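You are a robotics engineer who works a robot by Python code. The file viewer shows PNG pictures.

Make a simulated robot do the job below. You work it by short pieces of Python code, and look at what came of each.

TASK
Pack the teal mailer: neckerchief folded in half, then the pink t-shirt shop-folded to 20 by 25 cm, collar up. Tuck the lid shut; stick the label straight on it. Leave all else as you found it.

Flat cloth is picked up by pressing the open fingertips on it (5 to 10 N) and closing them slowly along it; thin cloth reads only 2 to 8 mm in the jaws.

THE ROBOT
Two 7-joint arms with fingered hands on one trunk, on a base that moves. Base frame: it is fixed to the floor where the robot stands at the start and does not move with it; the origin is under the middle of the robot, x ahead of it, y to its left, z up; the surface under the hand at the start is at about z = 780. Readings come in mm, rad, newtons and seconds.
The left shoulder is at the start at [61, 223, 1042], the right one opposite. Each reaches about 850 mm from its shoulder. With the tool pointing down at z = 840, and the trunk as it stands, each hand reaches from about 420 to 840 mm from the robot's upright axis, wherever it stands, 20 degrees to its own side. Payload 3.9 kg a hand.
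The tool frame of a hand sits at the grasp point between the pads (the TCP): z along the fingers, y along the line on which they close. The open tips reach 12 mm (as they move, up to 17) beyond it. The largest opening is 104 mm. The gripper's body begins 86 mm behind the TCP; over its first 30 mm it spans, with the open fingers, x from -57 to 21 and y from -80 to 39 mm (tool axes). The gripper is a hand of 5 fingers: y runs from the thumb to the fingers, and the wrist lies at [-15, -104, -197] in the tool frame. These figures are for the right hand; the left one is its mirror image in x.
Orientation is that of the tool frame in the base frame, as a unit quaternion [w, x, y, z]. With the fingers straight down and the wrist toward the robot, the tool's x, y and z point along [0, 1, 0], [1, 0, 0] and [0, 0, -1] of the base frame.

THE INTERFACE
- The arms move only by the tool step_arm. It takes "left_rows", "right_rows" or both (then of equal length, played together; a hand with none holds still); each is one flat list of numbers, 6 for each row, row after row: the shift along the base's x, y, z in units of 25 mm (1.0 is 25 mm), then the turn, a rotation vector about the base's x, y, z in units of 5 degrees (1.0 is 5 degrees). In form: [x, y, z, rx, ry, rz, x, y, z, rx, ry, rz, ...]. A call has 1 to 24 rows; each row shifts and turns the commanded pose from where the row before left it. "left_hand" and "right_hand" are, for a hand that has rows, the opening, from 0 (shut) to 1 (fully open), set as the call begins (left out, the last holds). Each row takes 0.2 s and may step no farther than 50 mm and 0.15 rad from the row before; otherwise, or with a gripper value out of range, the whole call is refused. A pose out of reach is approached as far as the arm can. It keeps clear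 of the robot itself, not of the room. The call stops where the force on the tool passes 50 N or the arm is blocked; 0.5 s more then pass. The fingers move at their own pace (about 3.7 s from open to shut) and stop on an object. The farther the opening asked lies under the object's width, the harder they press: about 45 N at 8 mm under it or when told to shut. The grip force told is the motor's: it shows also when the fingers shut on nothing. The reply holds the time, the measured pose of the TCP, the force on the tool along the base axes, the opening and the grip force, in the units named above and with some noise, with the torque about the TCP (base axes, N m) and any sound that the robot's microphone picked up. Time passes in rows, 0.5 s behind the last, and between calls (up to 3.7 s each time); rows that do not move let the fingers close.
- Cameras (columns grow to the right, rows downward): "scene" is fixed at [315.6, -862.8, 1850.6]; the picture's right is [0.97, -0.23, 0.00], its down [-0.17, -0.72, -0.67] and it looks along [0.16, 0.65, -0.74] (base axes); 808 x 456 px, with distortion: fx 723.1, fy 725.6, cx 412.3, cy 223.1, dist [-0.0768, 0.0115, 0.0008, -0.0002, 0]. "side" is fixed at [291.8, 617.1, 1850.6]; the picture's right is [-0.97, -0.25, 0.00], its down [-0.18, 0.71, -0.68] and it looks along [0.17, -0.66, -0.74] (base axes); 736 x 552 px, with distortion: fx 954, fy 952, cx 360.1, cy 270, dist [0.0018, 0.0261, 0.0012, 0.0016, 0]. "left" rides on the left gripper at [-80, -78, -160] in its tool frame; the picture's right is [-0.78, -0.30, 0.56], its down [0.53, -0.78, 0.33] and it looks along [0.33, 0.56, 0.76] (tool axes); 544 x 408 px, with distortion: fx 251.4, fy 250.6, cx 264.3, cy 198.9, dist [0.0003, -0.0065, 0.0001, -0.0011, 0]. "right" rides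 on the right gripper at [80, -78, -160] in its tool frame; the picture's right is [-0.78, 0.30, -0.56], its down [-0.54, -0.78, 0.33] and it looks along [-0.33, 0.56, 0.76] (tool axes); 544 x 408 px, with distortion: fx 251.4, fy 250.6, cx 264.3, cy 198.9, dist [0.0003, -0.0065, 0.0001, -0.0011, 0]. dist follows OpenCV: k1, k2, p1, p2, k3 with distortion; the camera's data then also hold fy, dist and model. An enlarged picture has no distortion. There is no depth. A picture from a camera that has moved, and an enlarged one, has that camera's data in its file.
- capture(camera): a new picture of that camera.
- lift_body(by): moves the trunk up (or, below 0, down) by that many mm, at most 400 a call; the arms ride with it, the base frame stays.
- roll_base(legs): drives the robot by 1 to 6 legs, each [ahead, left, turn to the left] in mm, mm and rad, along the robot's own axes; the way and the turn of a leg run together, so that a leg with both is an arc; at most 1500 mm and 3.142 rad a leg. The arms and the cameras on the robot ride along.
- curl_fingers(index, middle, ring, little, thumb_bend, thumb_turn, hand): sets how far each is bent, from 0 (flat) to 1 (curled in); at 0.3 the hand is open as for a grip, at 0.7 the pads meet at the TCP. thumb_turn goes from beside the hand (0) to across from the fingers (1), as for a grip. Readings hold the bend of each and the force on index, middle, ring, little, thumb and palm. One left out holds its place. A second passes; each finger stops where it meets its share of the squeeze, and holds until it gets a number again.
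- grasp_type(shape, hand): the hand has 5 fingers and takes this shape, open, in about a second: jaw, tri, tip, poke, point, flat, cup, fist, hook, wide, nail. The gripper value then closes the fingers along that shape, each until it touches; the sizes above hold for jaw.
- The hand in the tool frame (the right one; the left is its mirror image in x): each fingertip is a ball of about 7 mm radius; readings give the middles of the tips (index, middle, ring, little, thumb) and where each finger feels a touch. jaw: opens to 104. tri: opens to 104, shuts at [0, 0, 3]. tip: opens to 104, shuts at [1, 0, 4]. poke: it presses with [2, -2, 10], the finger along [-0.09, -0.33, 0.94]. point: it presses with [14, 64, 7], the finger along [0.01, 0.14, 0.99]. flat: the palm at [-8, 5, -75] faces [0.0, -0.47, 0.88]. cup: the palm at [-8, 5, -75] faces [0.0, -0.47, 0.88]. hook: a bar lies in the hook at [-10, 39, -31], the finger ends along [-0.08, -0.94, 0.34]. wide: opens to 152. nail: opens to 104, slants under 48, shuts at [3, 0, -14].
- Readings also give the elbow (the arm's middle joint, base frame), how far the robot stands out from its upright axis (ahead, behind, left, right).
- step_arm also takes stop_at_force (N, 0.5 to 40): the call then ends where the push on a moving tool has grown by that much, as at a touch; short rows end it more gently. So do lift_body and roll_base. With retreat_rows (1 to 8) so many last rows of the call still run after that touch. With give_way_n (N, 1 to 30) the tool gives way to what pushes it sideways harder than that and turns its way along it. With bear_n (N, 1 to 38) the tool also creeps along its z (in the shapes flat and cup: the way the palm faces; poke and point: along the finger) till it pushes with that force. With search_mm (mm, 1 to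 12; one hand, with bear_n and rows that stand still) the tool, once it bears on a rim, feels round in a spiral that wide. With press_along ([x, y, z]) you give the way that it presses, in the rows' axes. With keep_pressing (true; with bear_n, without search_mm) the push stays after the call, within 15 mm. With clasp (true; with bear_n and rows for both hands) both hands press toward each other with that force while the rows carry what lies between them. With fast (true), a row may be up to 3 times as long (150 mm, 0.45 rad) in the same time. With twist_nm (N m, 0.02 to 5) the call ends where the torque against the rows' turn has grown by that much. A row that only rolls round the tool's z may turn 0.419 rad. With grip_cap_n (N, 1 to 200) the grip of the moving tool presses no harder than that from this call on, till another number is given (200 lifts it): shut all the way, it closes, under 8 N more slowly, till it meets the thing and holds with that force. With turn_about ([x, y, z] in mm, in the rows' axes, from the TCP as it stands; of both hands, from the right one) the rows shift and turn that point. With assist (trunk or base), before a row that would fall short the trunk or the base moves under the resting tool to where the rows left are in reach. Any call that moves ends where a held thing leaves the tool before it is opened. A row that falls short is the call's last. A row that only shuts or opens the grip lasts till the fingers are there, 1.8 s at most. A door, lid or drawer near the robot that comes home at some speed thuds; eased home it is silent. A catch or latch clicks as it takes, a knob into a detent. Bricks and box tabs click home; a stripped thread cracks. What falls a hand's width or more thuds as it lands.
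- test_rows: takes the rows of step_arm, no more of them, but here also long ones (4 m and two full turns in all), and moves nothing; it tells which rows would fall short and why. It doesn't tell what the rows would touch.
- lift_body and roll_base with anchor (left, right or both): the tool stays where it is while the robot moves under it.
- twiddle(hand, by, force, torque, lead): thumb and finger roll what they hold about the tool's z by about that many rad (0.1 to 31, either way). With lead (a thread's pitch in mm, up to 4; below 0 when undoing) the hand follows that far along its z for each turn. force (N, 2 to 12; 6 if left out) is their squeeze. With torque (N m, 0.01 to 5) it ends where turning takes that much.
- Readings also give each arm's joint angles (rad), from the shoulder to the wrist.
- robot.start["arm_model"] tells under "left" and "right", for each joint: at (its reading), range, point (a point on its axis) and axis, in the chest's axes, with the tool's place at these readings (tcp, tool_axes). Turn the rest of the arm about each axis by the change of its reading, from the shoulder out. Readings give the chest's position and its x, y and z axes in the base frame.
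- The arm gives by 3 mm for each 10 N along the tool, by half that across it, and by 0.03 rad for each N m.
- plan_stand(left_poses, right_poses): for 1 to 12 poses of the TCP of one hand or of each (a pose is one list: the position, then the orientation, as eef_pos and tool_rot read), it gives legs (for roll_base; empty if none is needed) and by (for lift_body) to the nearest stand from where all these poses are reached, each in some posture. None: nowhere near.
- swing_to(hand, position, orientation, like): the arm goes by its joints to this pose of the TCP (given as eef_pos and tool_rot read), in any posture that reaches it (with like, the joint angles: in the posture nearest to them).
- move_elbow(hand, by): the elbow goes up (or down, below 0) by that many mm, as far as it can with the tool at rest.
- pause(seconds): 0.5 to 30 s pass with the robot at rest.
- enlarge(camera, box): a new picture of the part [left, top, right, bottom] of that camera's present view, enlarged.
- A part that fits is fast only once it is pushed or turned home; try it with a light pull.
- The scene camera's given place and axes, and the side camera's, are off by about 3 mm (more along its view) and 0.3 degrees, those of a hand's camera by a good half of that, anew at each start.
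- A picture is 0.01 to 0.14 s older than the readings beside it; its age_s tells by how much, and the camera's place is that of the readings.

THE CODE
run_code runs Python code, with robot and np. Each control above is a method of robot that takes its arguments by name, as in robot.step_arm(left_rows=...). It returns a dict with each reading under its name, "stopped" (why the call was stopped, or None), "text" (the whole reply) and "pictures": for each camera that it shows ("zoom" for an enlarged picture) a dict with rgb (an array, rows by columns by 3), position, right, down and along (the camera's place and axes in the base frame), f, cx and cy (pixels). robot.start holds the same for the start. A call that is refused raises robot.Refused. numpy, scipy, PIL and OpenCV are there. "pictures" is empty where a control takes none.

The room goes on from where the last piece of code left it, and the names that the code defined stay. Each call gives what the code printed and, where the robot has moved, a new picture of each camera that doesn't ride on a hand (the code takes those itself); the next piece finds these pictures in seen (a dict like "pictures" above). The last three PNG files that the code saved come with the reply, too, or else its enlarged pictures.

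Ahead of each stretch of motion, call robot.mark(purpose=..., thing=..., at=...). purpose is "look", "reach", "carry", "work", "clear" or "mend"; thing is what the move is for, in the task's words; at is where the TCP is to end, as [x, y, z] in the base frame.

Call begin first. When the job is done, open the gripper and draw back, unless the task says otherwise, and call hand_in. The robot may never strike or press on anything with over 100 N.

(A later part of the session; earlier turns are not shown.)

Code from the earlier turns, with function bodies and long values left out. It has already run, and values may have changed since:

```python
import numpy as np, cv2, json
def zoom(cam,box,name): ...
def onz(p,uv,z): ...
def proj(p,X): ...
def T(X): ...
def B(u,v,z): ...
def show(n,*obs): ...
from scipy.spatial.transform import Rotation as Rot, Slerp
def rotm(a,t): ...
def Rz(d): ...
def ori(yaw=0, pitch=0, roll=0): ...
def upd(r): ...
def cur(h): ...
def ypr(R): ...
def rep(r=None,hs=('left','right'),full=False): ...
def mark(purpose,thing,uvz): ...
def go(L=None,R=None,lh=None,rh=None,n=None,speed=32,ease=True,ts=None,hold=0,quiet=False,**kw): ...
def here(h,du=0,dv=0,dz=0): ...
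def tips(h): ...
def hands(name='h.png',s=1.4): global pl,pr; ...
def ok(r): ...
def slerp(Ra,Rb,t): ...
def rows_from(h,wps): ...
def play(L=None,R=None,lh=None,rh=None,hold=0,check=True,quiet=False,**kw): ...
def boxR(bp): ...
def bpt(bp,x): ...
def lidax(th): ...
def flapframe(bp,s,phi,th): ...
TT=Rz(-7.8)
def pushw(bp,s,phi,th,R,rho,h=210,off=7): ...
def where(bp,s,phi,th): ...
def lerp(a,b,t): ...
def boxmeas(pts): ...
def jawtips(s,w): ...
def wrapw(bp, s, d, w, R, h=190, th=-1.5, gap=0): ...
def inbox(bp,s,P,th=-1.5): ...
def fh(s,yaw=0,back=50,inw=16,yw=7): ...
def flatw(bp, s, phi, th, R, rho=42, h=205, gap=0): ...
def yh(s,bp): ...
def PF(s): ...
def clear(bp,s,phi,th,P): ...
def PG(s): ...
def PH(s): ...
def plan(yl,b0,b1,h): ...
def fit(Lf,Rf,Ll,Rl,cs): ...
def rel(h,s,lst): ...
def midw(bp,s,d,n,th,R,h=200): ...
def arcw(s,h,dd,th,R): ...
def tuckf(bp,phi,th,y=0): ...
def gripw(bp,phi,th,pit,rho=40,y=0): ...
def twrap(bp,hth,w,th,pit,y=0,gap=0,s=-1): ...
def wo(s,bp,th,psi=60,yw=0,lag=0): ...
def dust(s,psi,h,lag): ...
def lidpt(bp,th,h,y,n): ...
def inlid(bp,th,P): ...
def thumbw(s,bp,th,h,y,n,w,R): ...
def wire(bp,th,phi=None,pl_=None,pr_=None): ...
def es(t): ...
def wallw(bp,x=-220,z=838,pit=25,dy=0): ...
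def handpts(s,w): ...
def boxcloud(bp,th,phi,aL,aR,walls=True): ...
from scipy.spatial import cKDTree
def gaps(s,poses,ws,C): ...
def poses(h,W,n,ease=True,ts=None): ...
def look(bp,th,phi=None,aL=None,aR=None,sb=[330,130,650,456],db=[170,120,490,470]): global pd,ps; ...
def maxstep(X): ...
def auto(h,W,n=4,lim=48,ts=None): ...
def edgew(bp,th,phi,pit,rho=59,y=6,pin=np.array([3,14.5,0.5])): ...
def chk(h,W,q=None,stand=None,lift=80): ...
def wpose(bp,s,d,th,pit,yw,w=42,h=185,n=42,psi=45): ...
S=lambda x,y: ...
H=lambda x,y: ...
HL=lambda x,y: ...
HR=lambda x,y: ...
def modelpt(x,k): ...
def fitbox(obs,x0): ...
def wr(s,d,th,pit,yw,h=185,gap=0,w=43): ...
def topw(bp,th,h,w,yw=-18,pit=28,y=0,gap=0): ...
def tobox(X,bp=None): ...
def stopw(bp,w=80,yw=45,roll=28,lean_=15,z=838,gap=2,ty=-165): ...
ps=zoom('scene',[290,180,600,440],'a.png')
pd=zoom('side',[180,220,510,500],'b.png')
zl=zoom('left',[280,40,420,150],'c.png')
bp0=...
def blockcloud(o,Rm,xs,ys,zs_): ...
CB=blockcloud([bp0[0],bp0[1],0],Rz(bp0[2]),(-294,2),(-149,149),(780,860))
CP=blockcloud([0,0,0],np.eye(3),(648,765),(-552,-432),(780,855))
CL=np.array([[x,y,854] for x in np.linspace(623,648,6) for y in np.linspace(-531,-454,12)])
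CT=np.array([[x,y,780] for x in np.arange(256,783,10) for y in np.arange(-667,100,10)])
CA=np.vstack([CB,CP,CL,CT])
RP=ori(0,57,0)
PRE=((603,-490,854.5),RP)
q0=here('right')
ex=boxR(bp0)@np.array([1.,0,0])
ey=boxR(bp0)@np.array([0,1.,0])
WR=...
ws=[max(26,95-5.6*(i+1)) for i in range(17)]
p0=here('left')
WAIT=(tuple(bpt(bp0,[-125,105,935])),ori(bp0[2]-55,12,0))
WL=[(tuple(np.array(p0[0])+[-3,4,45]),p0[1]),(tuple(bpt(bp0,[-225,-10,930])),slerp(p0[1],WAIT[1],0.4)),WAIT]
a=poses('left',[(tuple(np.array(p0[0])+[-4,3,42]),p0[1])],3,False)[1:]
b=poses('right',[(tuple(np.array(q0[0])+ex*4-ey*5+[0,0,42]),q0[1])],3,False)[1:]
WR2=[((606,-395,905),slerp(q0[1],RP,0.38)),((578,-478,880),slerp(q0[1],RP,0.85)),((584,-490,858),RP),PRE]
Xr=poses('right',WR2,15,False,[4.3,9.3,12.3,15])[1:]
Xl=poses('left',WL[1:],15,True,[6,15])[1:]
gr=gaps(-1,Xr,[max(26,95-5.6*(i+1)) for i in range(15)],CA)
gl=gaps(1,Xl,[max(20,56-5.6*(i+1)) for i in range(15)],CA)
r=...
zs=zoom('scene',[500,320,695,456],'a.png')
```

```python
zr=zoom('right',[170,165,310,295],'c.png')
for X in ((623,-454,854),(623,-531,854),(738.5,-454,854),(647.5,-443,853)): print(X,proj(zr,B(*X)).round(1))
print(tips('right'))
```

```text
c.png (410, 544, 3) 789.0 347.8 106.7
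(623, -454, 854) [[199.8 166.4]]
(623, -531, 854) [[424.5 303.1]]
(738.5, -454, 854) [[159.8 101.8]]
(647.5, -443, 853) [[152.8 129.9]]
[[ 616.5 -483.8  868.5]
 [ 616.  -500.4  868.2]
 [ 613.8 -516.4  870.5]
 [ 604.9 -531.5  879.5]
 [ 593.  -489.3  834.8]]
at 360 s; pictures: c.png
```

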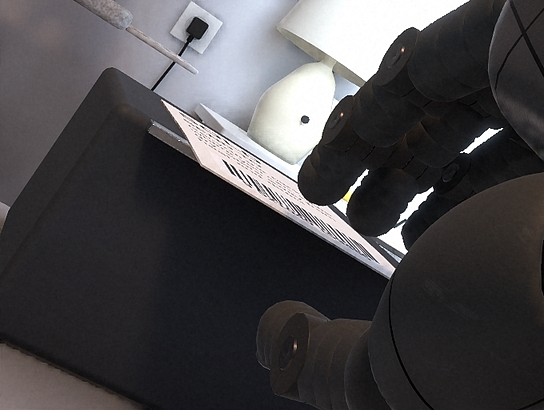

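```python
G=((635,-489,855.8),RP)
mark('reach','label',G[0])
r=go(None,[G],n=4)
r=upd(robot.step_arm(right_rows=[0.]*6,right_hand=0.0,grip_cap_n=20)); rep(r,['right'],True)
print(tips('right'))
zs=zoom('scene',[520,320,695,456],'a.png'); zd=zoom('side',[170,130,330,250],'b.png'); zr=zoom('right',[150,145,330,305],'c.png')
```

```text
t 360.8 stopped: None
   right joints allow a turn about the tool's z of : [1.047, -5.236]
  right [ 634.7 -489.1  855.9] ypr [ 0.1 57.  -0.1] F [-0.2 -0.6  0.2] w 24.8 grip 0.0 ff [0.1, 0.0, 0.1, 0.0, 0.0, 0.1] elbow [ 108. -527.  862.]
t 362.6 stopped: None
   left_mean force : [0.01, 0.03, 0.05]
   right_mean force : [-0.05, -0.45, 2.53]
   right_touch : [[3.8, 2.3, 5.9], [-10.4, 2.3, 7.2], [-27.9, -0.4, 3.0], None, [0.6, -1.6, -3.9]]
   right joints allow a turn about the tool's z of : [1.047, -5.236]
  right [ 634.6 -488.9  860.8] ypr [ 0.2 57.6 -0.3] F [ 1.1 -0.2  6.5] w 0.0 grip 20.1 ff [11.4, 6.0, 5.8, 0.0, 15.7, 0.0] elbow [ 110. -527.  862.]
     tips [[2.6, 7.1, 3.4], [-9.9, 6.6, 4.4], [-28.2, 5.2, 0.9], [-41.6, 2.1, -12.1], [0.5, -4.7, 2.1]] q [0.539, 0.325, -0.106, 1.241, -0.827, -0.098, 1.154]
[[ 641.3 -486.2  865. ]
 [ 641.9 -498.7  864.1]
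 [ 638.3 -517.   864.9]
 [ 625.7 -530.4  869.3]
 [ 633.9 -488.4  855.7]]
a.png (455, 808, 3) 2357.1 -242.1 -315.7
b.png (550, 736, 3) 4359.3 871.7 642.0
c.png (410, 544, 3) 641.0 333.6 137.9
at 363 s; pictures: scene, side, a.png, b.png, c.png
```

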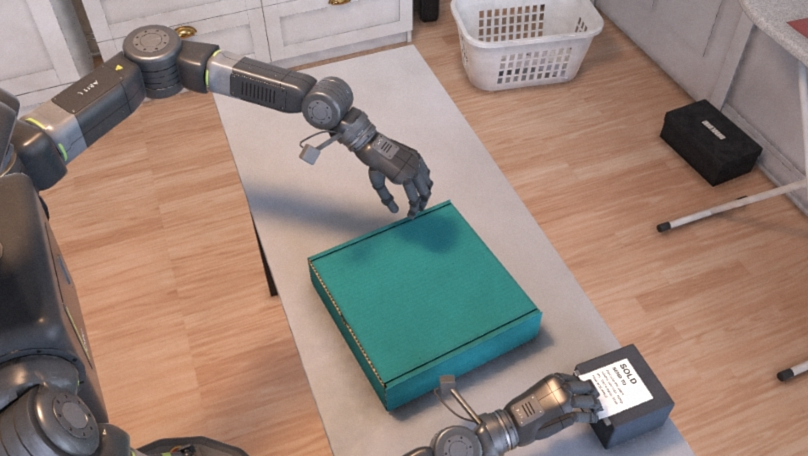

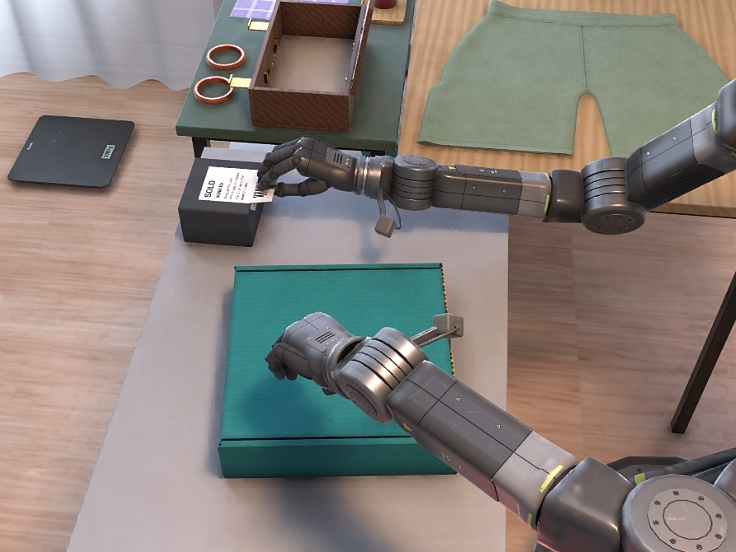

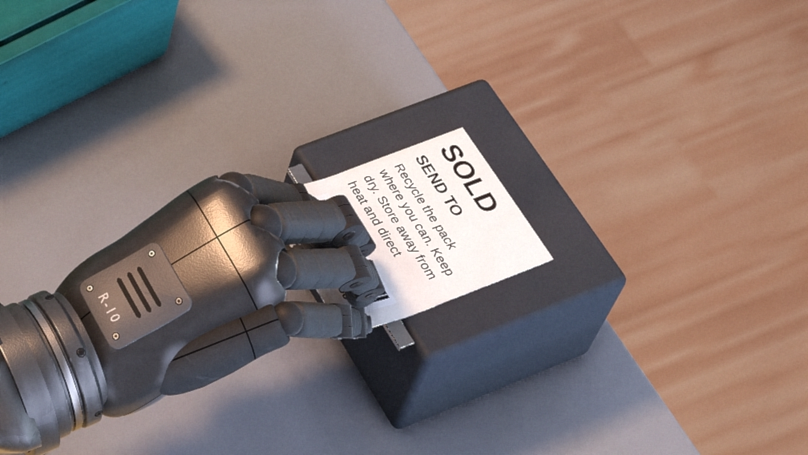

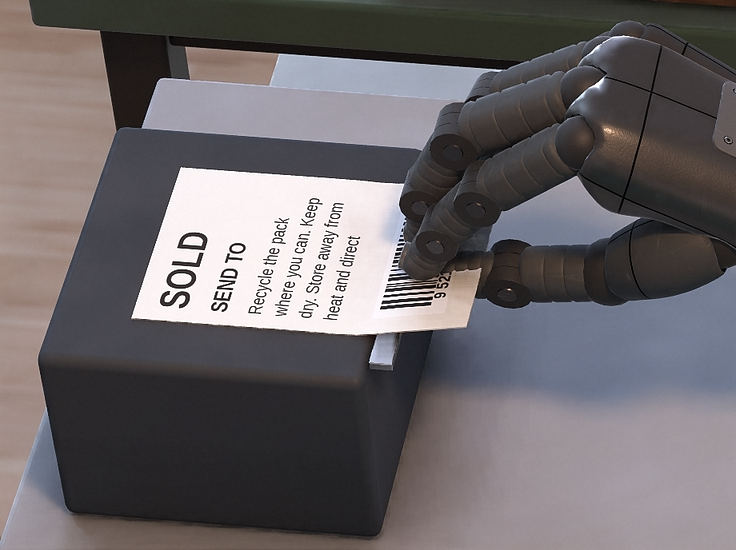

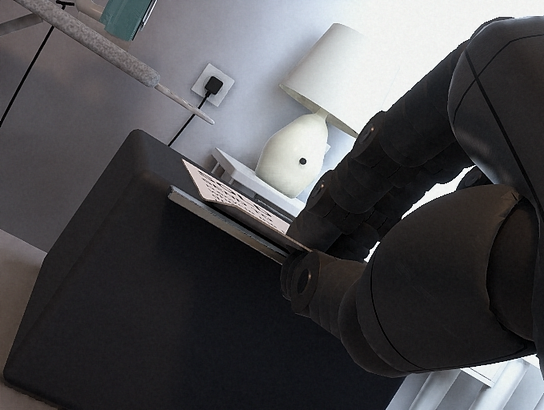

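```python
mark('work','label: peel it off the printer',(648,-489,925))
r=go(None,[((638,-489,880),RP),((646,-489,905),RP),((648,-489,925),RP)],n=7); rep(None,['right'],True)
zs=zoom('scene',[520,300,695,456],'a.png'); zd=zoom('side',[170,100,330,250],'b.png'); zr=zoom('right',[120,115,340,335],'c.png')
```

```text
t 364.4 stopped: None
   right_touch : [[1.2, 2.7, 2.8], [-9.0, 1.0, 3.2], None, None, [-1.5, 0.8, 2.9]]
   right joints allow a turn about the tool's z of : [4.014, -5.411]
  right [ 648.1 -490.2  919.9] ypr [-0.2 56.4  0.4] F [ 0.   0.  -0.2] w 0.0 grip 20.2 ff [12.2, 5.1, 0.2, 0.0, 15.8, 0.0] elbow [ 133. -582.  906.]
  right [ 648.1 -490.2  919.9] ypr [-0.2 56.4  0.4] F [ 0.   0.  -0.2] w 0.0 grip 20.2 ff [12.2, 5.1, 0.2, 0.0, 15.8, 0.0] elbow [ 133. -582.  906.]
     tips [[2.6, 5.1, 3.8], [-10.2, 5.2, 4.3], [-27.2, -0.7, -0.9], [-41.6, 2.1, -12.1], [0.1, -4.2, 2.0]] q [0.67, 0.532, -0.387, 1.326, -0.557, -0.325, 1.183]
a.png (455, 808, 3) 2061.5 -161.0 -219.0
b.png (550, 736, 3) 3488.9 771.1 623.7
c.png (410, 544, 3) 466.0 335.2 156.1
at 364 s; pictures: scene, side, a.png, b.png, c.png
```

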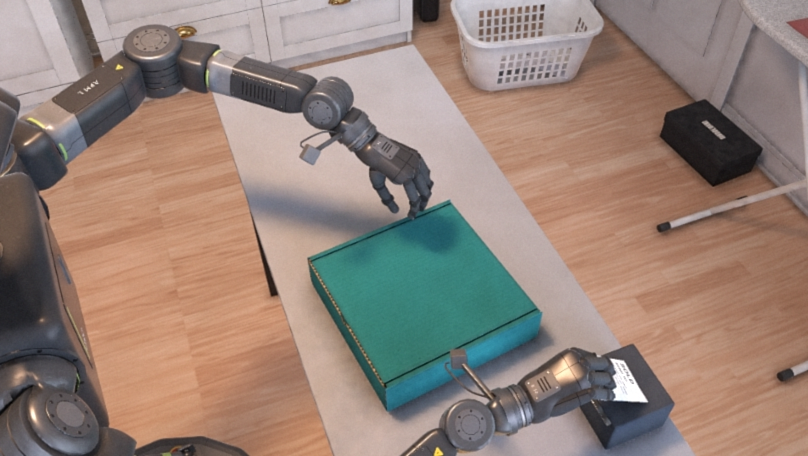

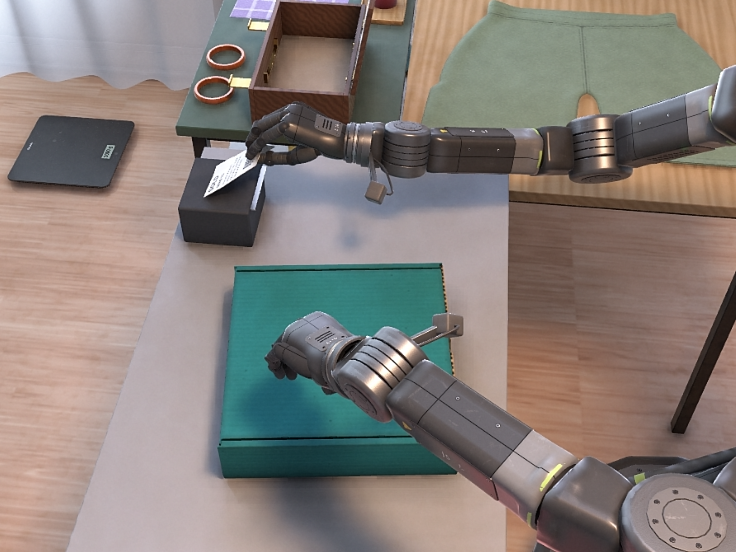

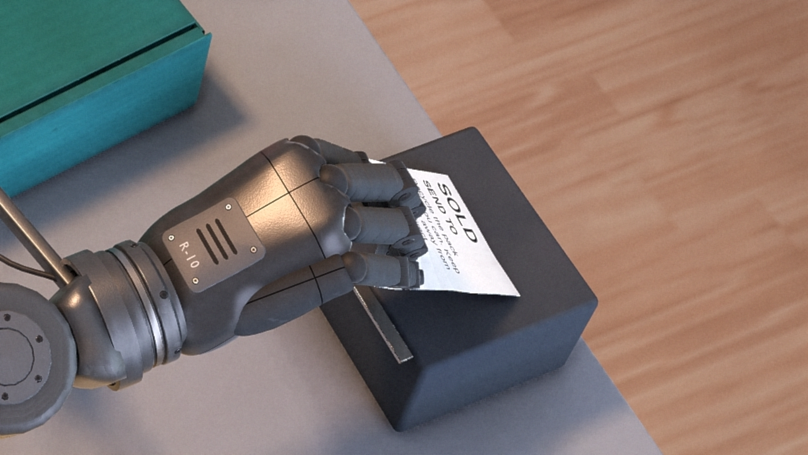

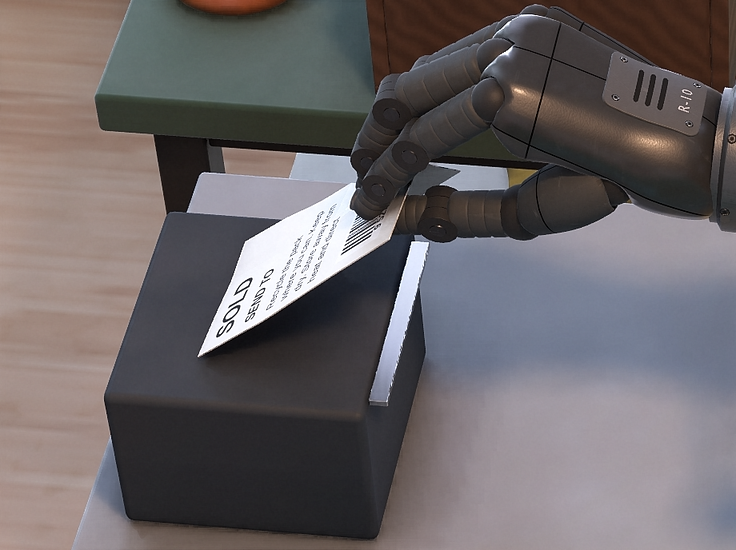

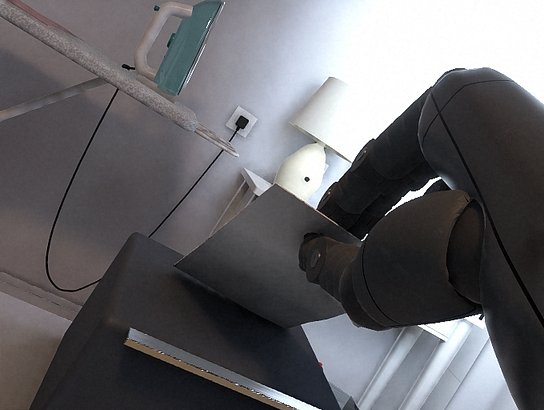

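```python
A1=show('farL',(zs,(449,173)),(zd,(198,356)),(zr,(174,265))); A2=show('farR',(zs,(521,296)),(zd,(245,241)),(zr,(286,327))); A3=show('nearL',(zr,(273,183)),(zd,(406,196)))
p,R=cur('right')
for A in (A1,A2,A3): print(((A-p)@R).round(1))
d=T(A1)-T(A2); print('far edge yaw',np.degrees(np.arctan2(d[1],d[0]))-90,'len',np.linalg.norm(d), 'side',T(A1)-T(A3),np.linalg.norm(A1-A3))
```

```text
farL [ 785.  -354.2  859.5] table [ 729.7 -457.5  859.5] [2.2, 1.9, 2.7]
farR [ 792.1 -430.3  856.8] table [ 726.4 -533.8  856.8] [1.1, 1.7, 1.9]
nearL [ 695.  -370.8  939.2] table [ 638.2 -461.7  939.2] [11.1, 11.1]
[ 32.7  -5.3 101.4]
[-43.7  -8.8 100.1]
[ 28.6  10.4 -18.9]
far edge yaw -2.476517822801256 len 76.41904212956345 side [ 91.5   4.2 -79.7] 121.35752963866729
at 364 s; pictures: none, as the robot has not moved
```

```python
ps=zoom('scene',[290,185,560,425],'a.png'); pd=zoom('side',[205,250,480,490],'b.png')
```

```text
a.png (455, 808, 3) 1366.1 379.5 71.9
b.png (550, 736, 3) 2184.9 408.4 45.8
at 364 s; pictures: a.png, b.png
```

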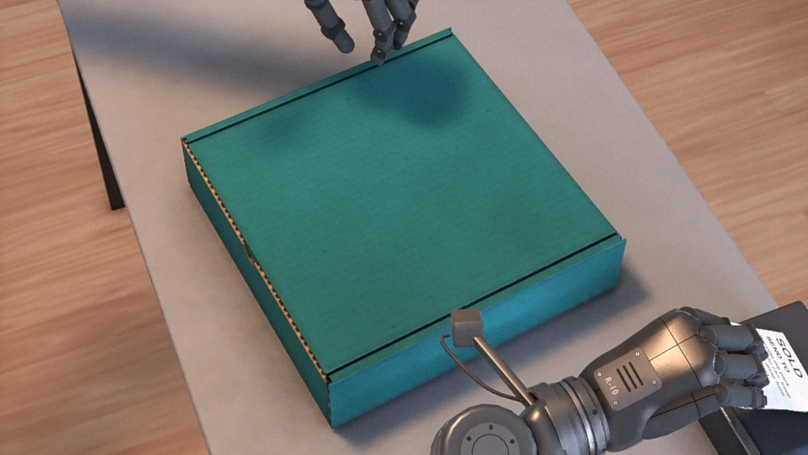

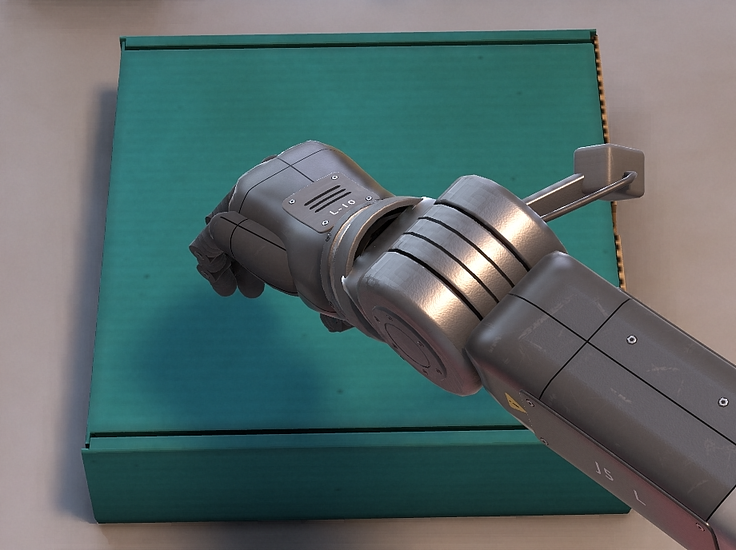

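```python
c={k:T(onz(ps,uv,859)) for k,uv in dict(RL=(451,28),RR=(626,239),FR=(329,384),FL=(181,139)).items()}
c2={k:T(onz(pd,uv,859)) for k,uv in dict(RR=(120,38),FR=(597,30),RL=(81,450)).items()}
print(c,c2)
ang=lambda a,b:np.degrees(np.arctan2(a[1]-b[1],a[0]-b[0]))
print(ang(c['RL'],c['FL']),ang(c['RR'],c['FR']),ang(c['RL'],c['RR'])-90,ang(c['FL'],c['FR'])-90,'|',ang(c2['RR'],c2['FR']),ang(c2['RL'],c2['RR'])-90)
for k,a,b in (('RR',(626,239),(120,38)),('FR',(329,384),(597,30)),('RL',(451,28),(81,450))): show(k,(ps,a),(pd,b))
cen=sum(c.values())/4; print('centre',cen)
```

```text
{'RL': array([612.9, -29.2, 859. ]), 'RR': array([ 653.8, -323.6,  859. ]), 'FR': array([ 360.9, -362.7,  859. ]), 'FL': array([319.3, -70.1, 859. ])} {'RR': array([ 654.3, -323.3,  859. ]), 'FR': array([ 361.1, -363.4,  859. ]), 'RL': array([614.9, -29.3, 859. ])}
7.930561540526553 7.603612450893819 7.90928419920435 8.091718738825094 | 7.787837730565443 7.632935854990308
RR [ 692.  -231.6  858.8] table [ 654.2 -323.4  858.8] [0.2, 0.2]
FR [ 406.8 -310.6  859.5] table [ 360.9 -362.9  859.5] [0.1, 0.1]
RL [612.2  54.5 858.9] table [613.9 -29.1 858.9] [0.9, 0.9]
centre [ 486.725 -196.4    859.   ]
at 364 s; pictures: none, as the robot has not moved
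```

```python
bp0=(631.6,-176.6,7.8)
e=np.array([76.4,3.0,1.4]); e/=np.linalg.norm(e); ax=np.cross(e,[1,0,0]); corr=Rot.from_rotvec(ax/np.linalg.norm(ax)*np.arcsin(np.linalg.norm(ax))).as_matrix()
fe=np.array([-5.5,-7,100.7])
def labw(z,pit=57,x=-88.5,y=0):
    R=ori(bp0[2],pit,0)@corr; return (tuple(bpt(bp0,[x,y,z])-(TT@R)@fe),R)
HV=labw(868); print(np.round(HV[0]),ypr(HV[1]))
WR=[((628,-470,948),RP),((520,-310,962),slerp(RP,HV[1],0.7)),(tuple(np.array(HV[0])+[0,-4,14]),HV[1]),HV]
Xr=poses('right',WR,15,True,[2.5,7.5,12.5,15])[1:]
print(maxstep(Xr),[ (np.array(x[0])+(TT@x[1])@fe).round().tolist() for x in Xr])
pl_,Rl_=cur('left'); PL_,rL=handpts(1,20); PL_=np.array([T(pl_+Rl_@x) for x in PL_]); PR_,rR=handpts(-1,0)
print('hand to hand',min((np.linalg.norm((np.array(x[0])+PR_@(TT@x[1]).T)[:,None]-PL_[None],axis=2)-rR[:,None]-rL[None]).min() for x in Xr))
LAY=(tuple(bpt(bp0,[-187,5,877])),HV[1])
r=robot.test_rows(right_rows=rows_from('right',Xr+[LAY])); print(r['text'][:200])
if ok(r):
    mark('carry','label',LAY[0])
    r=play(None,Xr,check=False)
    zs=zoom('scene',[330,215,510,365],'a.png'); zd=zoom('side',[250,260,420,420],'b.png'); zr=zoom('right',[120,115,340,335],'c.png')
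```

```text
[ 463. -196.  929.] [ 9.9 57.  -1.3]
(np.float64(69.52646977950197), np.float64(2.1598880674901557)) [[726.0, -495.0, 864.0], [723.0, -492.0, 872.0], [717.0, -485.0, 880.0], [708.0, -474.0, 888.0], [687.0, -446.0, 893.0], [653.0, -394.0, 898.0], [615.0, -332.0, 901.0], [589.0, -284.0, 901.0], [565.0, -239.0, 895.0], [549.0, -207.0, 888.0], [544.0, -193.0, 882.0], [544.0, -191.0, 878.0], [544.0, -189.0, 874.0], [544.0, -189.0, 871.0], [544.0, -189.0, 868.0]]
hand to hand 69.22794761709861
every row is in reach
right fingertips at the last pose, as now bent (base frame): [[474.0, -130.0, 879.0], [478.0, -142.0, 880.0], [476.0, -160.0, 878.0], [473.0, -177.0, 887.0], [468.0, -135.0, 873.
Traceback (most recent call last):
  File "code195", line 16, in <module>
    r=play(None,Xr,check=False)
  File "code106", line 12, in play
    r=upd(robot.step_arm(**a,**kw))
          ~~~~~~~~~~~~~~^^^^^^^^^^
Refused: row 6 steps farther than a row can; nothing moved
at 364 s; pictures: scene, side
```

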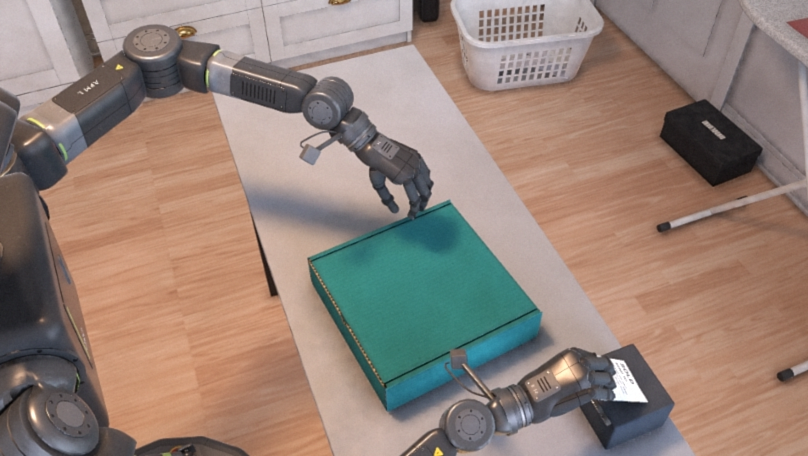

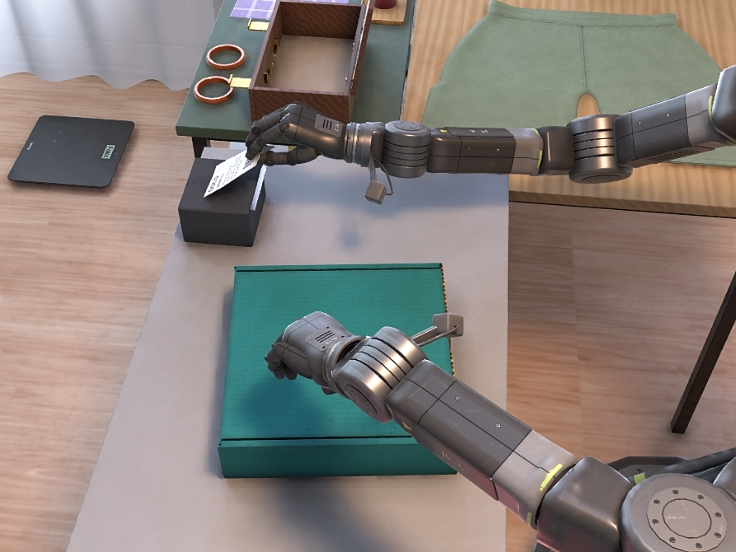

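```python
HV=labw(872)
WR=[((628,-470,948),RP),((525,-315,962),slerp(RP,HV[1],0.7)),(tuple(np.array(HV[0])+[2,-8,14]),HV[1]),HV]
Xr=poses('right',WR,16,False,[3,8.5,13,16])[1:]; print(maxstep(Xr))
r=play(None,Xr)
zs=zoom('scene',[330,215,510,365],'a.png'); zd=zoom('side',[250,260,420,420],'b.png'); zr=zoom('right',[120,115,340,335],'c.png')
```

```text
(np.float64(40.52727476650757), np.float64(1.271613231031232))
t 368.4 stopped: None
   right_touch : [[2.8, 0.5, 2.4], [-9.3, 1.3, 2.9], None, None, [-1.0, 0.5, 2.0]]
   right joints allow a turn about the tool's z of : [0.524, -2.094]
  right [ 464.  -195.8  933.3] ypr [10.  56.8 -1.4] F [ 0.1 -0.2  0.2] w 0.0 grip 20.0 ff [11.6, 4.7, 0.2, 0.0, 16.1, 0.0] elbow [  89. -483.  841.]
a.png (455, 808, 3) 2193.8 380.3 24.4
b.png (550, 736, 3) 3275.1 454.2 34.5
c.png (410, 544, 3) 466.0 335.2 156.1
at 368 s; pictures: scene, side, a.png, b.png, c.png
```

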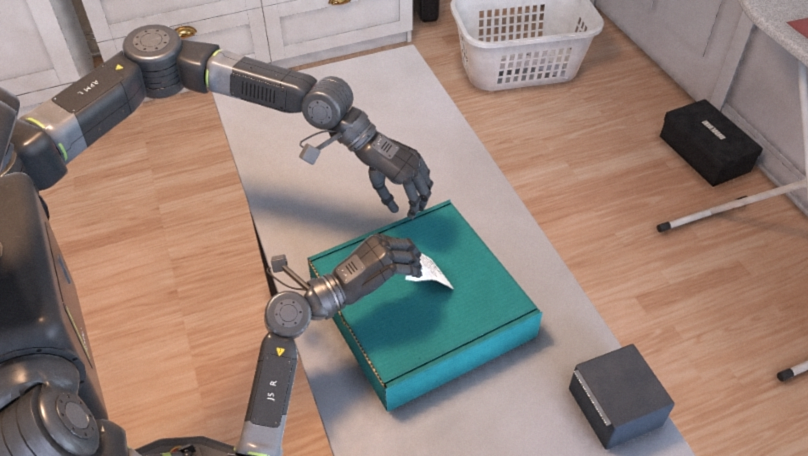

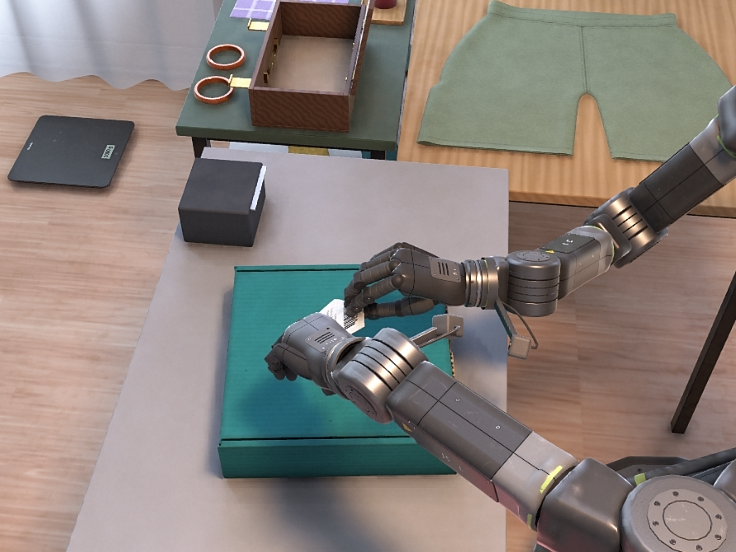

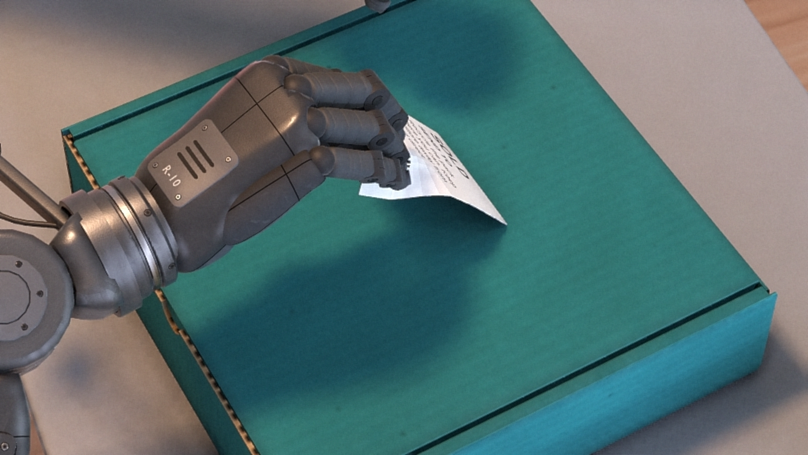

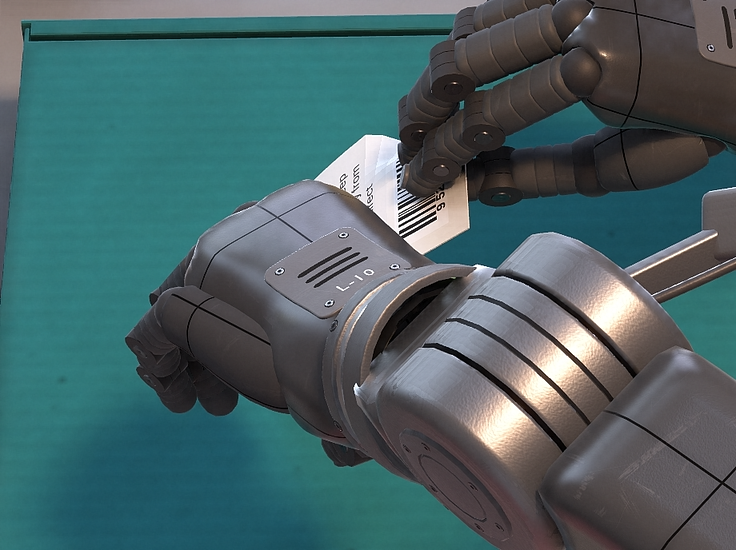

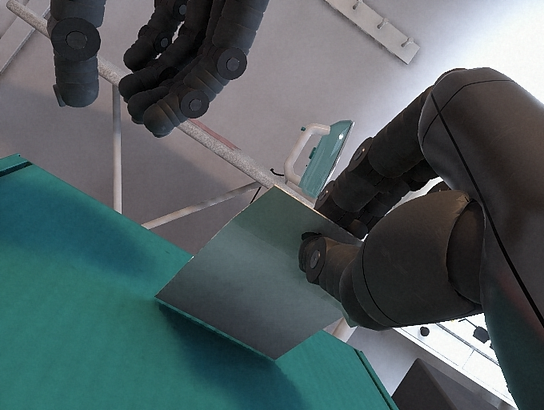

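```python
hands('b.png'); zl=zoom('left',[230,60,450,230],'c.png')
```

```text
c.png (410, 544, 3) 600.5 89.3 334.8
at 368 s; pictures: b.png, c.png
```

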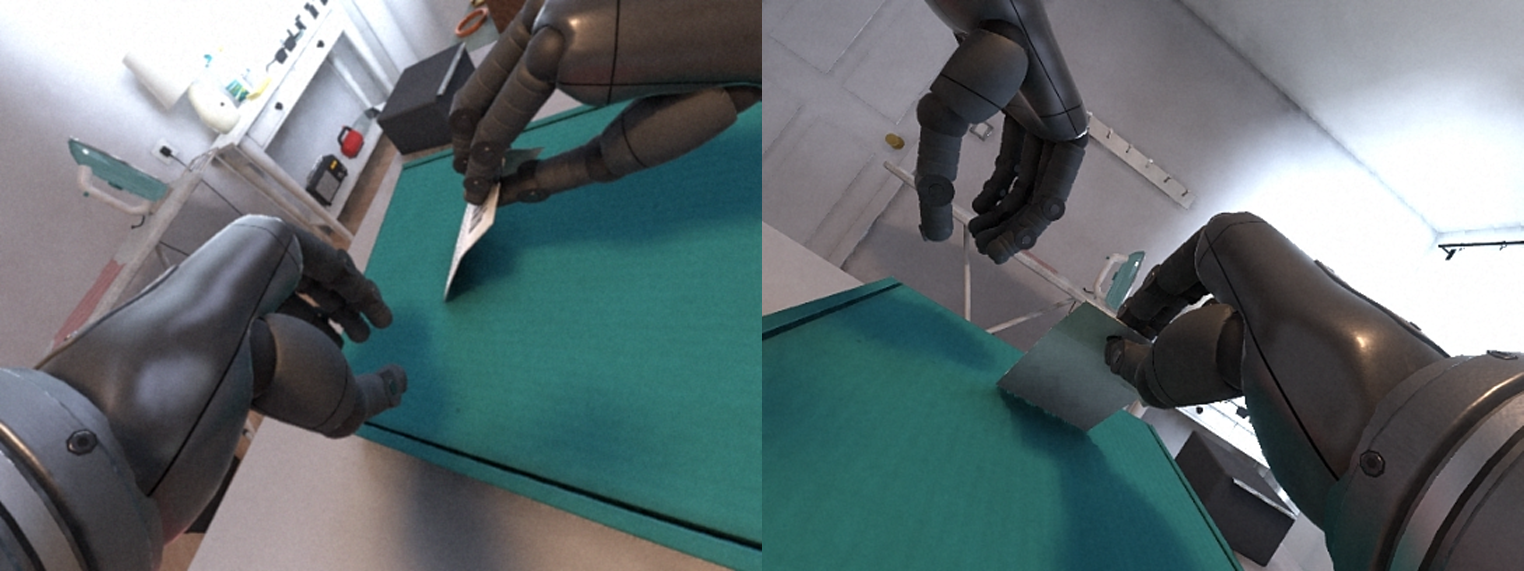

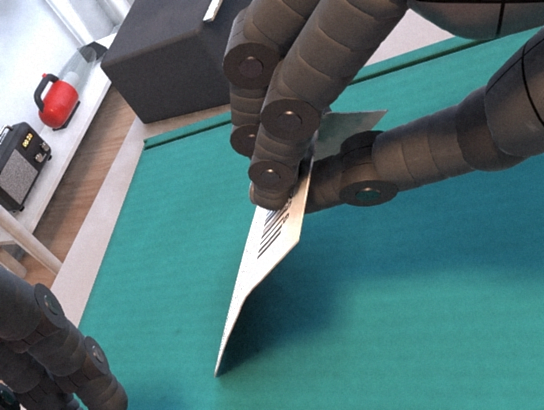

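```python
A1=show('farL',(zl,(217,375)),(zr,(155,297))); A1b=show('farL',(zl,(217,375)),(zr,(155,297)),(zs,(438,133)))
A2=show('farR',(zs,(507,225)),(zr,(274,360)))
A3=show('nearL',(zl,(299,239)),(zr,(275,185)),(zd,(469,230))); A4=show('nearR',(zs,(359,195)),(zl,(388,110)))
for A in (A1,A1b,A2,A3,A4): print(tobox(A))
for zz in (859,861): print(zz,tobox(onz(zr,(155,297),zz)),tobox(onz(zr,(274,360),zz)),tobox(onz(zs,(507,225),zz)),tobox(onz(zl,(217,375),zz)))
p,R=cur('right'); print('tcp',tobox(p))
```

```text
farL [534.7 -80.7 858.3] table [ 518.8 -152.5  858.3] [0.2, 0.2]
farL [537.6 -80.1 857.8] table [ 521.8 -152.3  857.8] [2.3, 0.7, 2.9]
farR [ 560.7 -151.9  856.8] table [ 534.9 -226.6  856.8] [0.9, 0.9]
nearL [ 467.9 -101.5  943.2] table [ 449.8 -164.1  943.2] [1.7, 1.3, 2.0]
nearR [ 471.2 -164.7  927.5] table [ 444.5 -227.1  927.5] [1.5, 1.5]
[-108.5   39.2  858.3]
[-105.5   39.   857.8]
[-102.6  -36.4  856.8]
[-178.4   37.1  943.2]
[-192.2  -24.6  927.5]
859 [-110.4   39.7  859. ] [-110.   -33.7  859. ] [-102.9  -36.9  859. ] [-108.9   39.2  859. ]
861 [-115.5   40.4  861. ] [-115.   -31.4  861. ] [-103.7  -38.1  861. ] [-110.2   40.3  861. ]
tcp [-168.7    3.7  933.3]
at 368 s; pictures: none, as the robot has not moved
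```

```python
zs=zoom('scene',[400,240,470,305],'a.png'); zr=zoom('right',[135,240,250,325],'c.png')
```

```text
a.png (455, 808, 3) 5076.5 244.1 -118.6
c.png (410, 544, 3) 1189.8 611.4 -192.1
at 368 s; pictures: a.png, c.png
```

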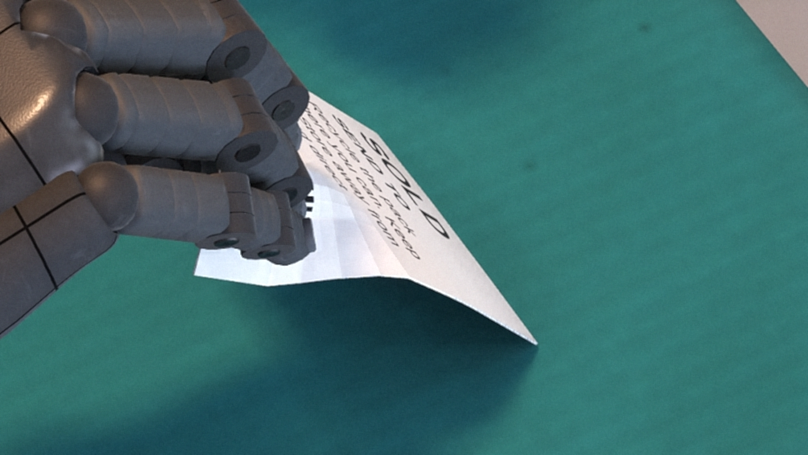

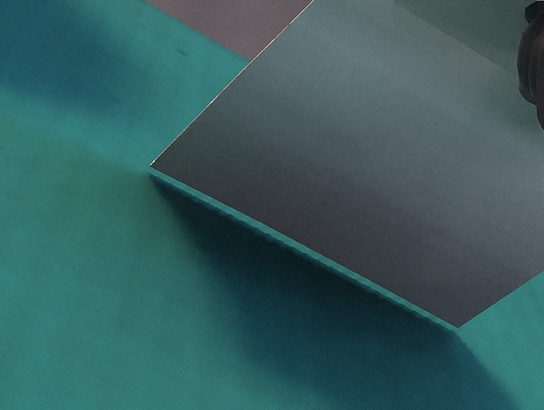

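```python
A1=show('farL',(zs,(379,134)),(zr,(149,167))); A2=show('farR',(zs,(537,345)),(zr,(457,327)))
print(tobox(A1),tobox(A2)); d=tobox(A1)-tobox(A2); print('yaw err',np.degrees(np.arctan2(d[1],d[0]))-90,np.linalg.norm(d))
for zl_,zr_ in ((858,858),(858.3,857),(857.5,857)):
    a,b=tobox(onz(zs,(379,134),zl_)),tobox(onz(zs,(537,345),zr_)); d=a-b; print(a,b,np.degrees(np.arctan2(d[1],d[0]))-90,np.linalg.norm(d))
a,b=tobox(onz(zs,(736,0),858)),tobox(onz(zs,(808,87),858)); d=a-b; print('rear edge',a,b,np.degrees(np.arctan2(d[1],d[0]))-90)
```

```text
farL [540.  -78.6 856.8] table [ 524.3 -151.2  856.8] [1.2, 1.2]
farR [ 560.5 -152.   857.3] table [ 534.7 -226.7  857.3] [0.9, 0.9]
[-102.9   39.7  856.8] [-102.8  -36.5  857.3]
yaw err 0.07519126853154035 76.20170601764767
[-102.6   40.3  858. ] [-102.4  -36.   858. ] 0.1501851855567935 76.30026212274765
[-102.7   40.   858.3] [-101.9  -35.4  857. ] 0.6078899698387374 75.41544934560822
[-102.3   40.6  857.5] [-101.9  -35.4  857. ] 0.30155394986827844 76.00269732055567
rear edge [6.00e-01 3.40e+01 8.58e+02] [7.00e-01 4.00e-01 8.58e+02] 0.17052264983388454
at 368 s; pictures: none, as the robot has not moved
```

```python
Rn=cur('right')[1]; pt=tobox(cur('right')[0])
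a0=np.arctan2(pt[2]-2-857,-102.6-(pt[0]+2.3)); a1=np.arctan2(876-2-857,96.3)
n=9; Xr=[]
for i in range(n):
    f=es((i+1)/n); a=a0+(a1-a0)*f; rad=98+0.0*f
    Xr.append((tuple(bpt(bp0,[-102.6-rad*np.cos(a)-2.3,pt[1]+1.5*f,857+2+rad*np.sin(a)])),rotm(B(*ey)-B(0,0,0),np.radians(2*f))@Rn))
print([tobox(B(*x[0])).tolist() for x in Xr[-1:]],ypr(Xr[-1][1]))
RLp=ori(bp0[2]-55,1.5,0); wP=30
tp=jawtips(1,wP)@(Rz(-bp0[2])@TT@RLp).T; print(tp.round(1))
PH=(tuple(bpt(bp0,[-137,-4,876])),RLp)
Xl=poses('left',[(tuple(bpt(bp0,[-122,45,925])),slerp(cur('left')[1],RLp,0.6)),(tuple(bpt(bp0,[-134,2,897])),RLp),PH],12,True,[5.5,9,12])[1:]
Xr+=[Xr[-1]]*3
PL_,rL=handpts(1,wP); PR_,rR=handpts(-1,0)
print('hand to hand',[int((np.linalg.norm((np.array(x[0])+PR_@(TT@x[1]).T)[:,None]-(np.array(y[0])+PL_@(TT@y[1]).T)[None],axis=2)-rR[:,None]-rL[None]).min()) for x,y in zip(Xr,Xl)])
CB=blockcloud([bp0[0],bp0[1],0],Rz(bp0[2]),(-294,2),(-149,149),(780,858)); print(gaps(-1,Xr[-1:],[0],np.vstack([CB,CT])))
P_,r_=handpts(-1,0); print((cKDTree(CB).query(np.array(Xr[-1][0])+P_@(TT@Xr[-1][1]).T)[0]-r_).round())
r=robot.test_rows(left_rows=rows_from('left',Xl),right_rows=rows_from('right',Xr)); print(r['text'][:200])
```

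```text
[[-201.5, 5.2, 876.0]] [10.1 54.8 -1.3]
[[  7.7 -21.1  -3. ]
 [ 21.5 -11.5  -3.4]
 [ 35.3  -1.6   0.1]
 [ 47.2   5.9  13.6]
 [-13.   18.6  -3.2]]
hand to hand [66, 65, 64, 64, 63, 58, 41, 33, 30, 26, 24, 23]
[(2, 16)]
[12. 33. 54. 63. 12. 33. 54. 63. 15. 35. 54. 63. 24. 39. 55. 64.  3.  6.  8. 10. 65. 51. 44. 66. 52. 44. 66. 52. 44. 59. 91. 75. 91.]
every row is in reach
left fingertips at the last pose, as now bent (base frame): [[528.0, -147.0, 872.0], [539.0, -134.0, 873.0], [550.0, -120.0, 877.0], [561.0, -110.0, 889.0], [505.0, -120.0, 873.0
at 368 s; pictures: scene, side
```

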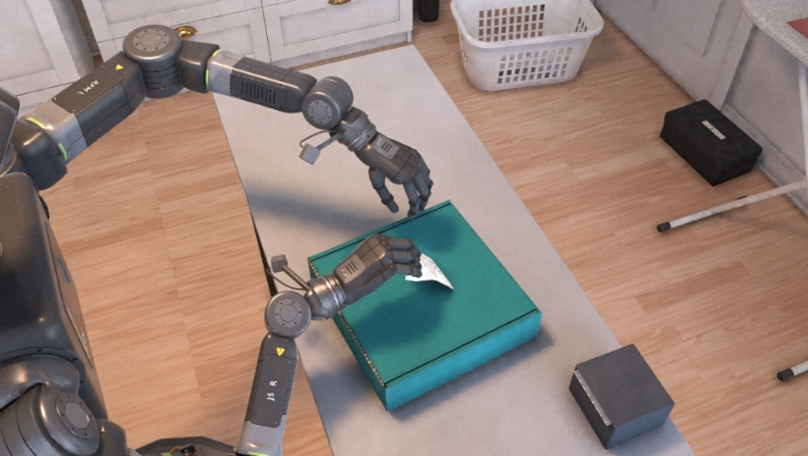

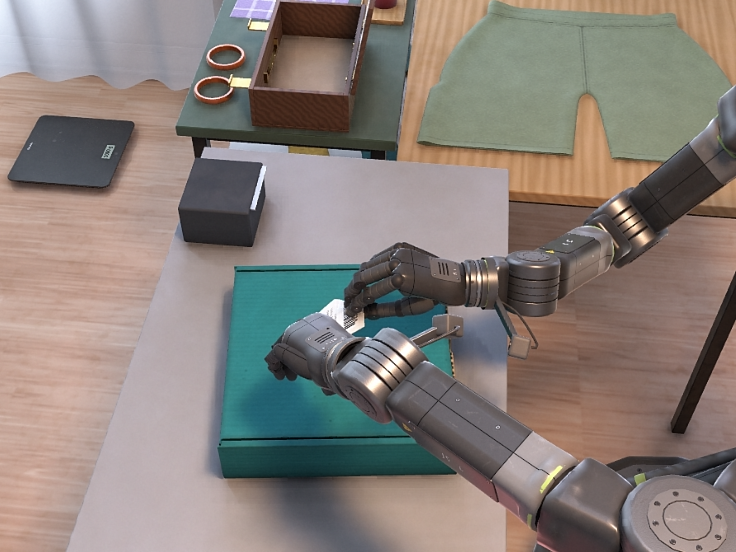

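```python
mark('carry','label',Xr[-1][0])
r=play(Xl,Xr,lh=wP/104,check=False)
zs=zoom('scene',[350,230,490,340],'a.png'); zd=zoom('side',[250,260,420,420],'b.png'); hands('c.png')
```

```text
t 371.3 stopped: None
   right_touch : [[2.8, 0.8, 2.9], [-11.8, 0.9, 2.9], [-22.8, -5.3, -0.6], None, [-1.4, 0.3, 2.4]]
   left joints allow a turn about the tool's z of : [0.698, -1.92]
   right joints allow a turn about the tool's z of : [0.698, -5.411]
  left [ 496.2 -199.6  876.4] ypr [-47.2   1.4   0.2] F [-0.2  0.1  0.2] w 30.6 grip 0.0 ff [0.0, 0.0, 0.1, 0.0, 0.0, 0.0] elbow [ 213.   90. 1138.]
  right [ 431.4 -197.8  877.8] ypr [10.2 55.1 -1.5] F [0.5 1.  3.7] w 0.0 grip 19.9 ff [10.9, 5.8, 4.1, 0.1, 15.3, 0.1] elbow [  49. -491.  826.]
a.png (455, 808, 3) 2997.1 371.9 -28.7
b.png (550, 736, 3) 3275.1 454.2 34.5
at 371 s; pictures: scene, side, a.png, b.png, c.png
```

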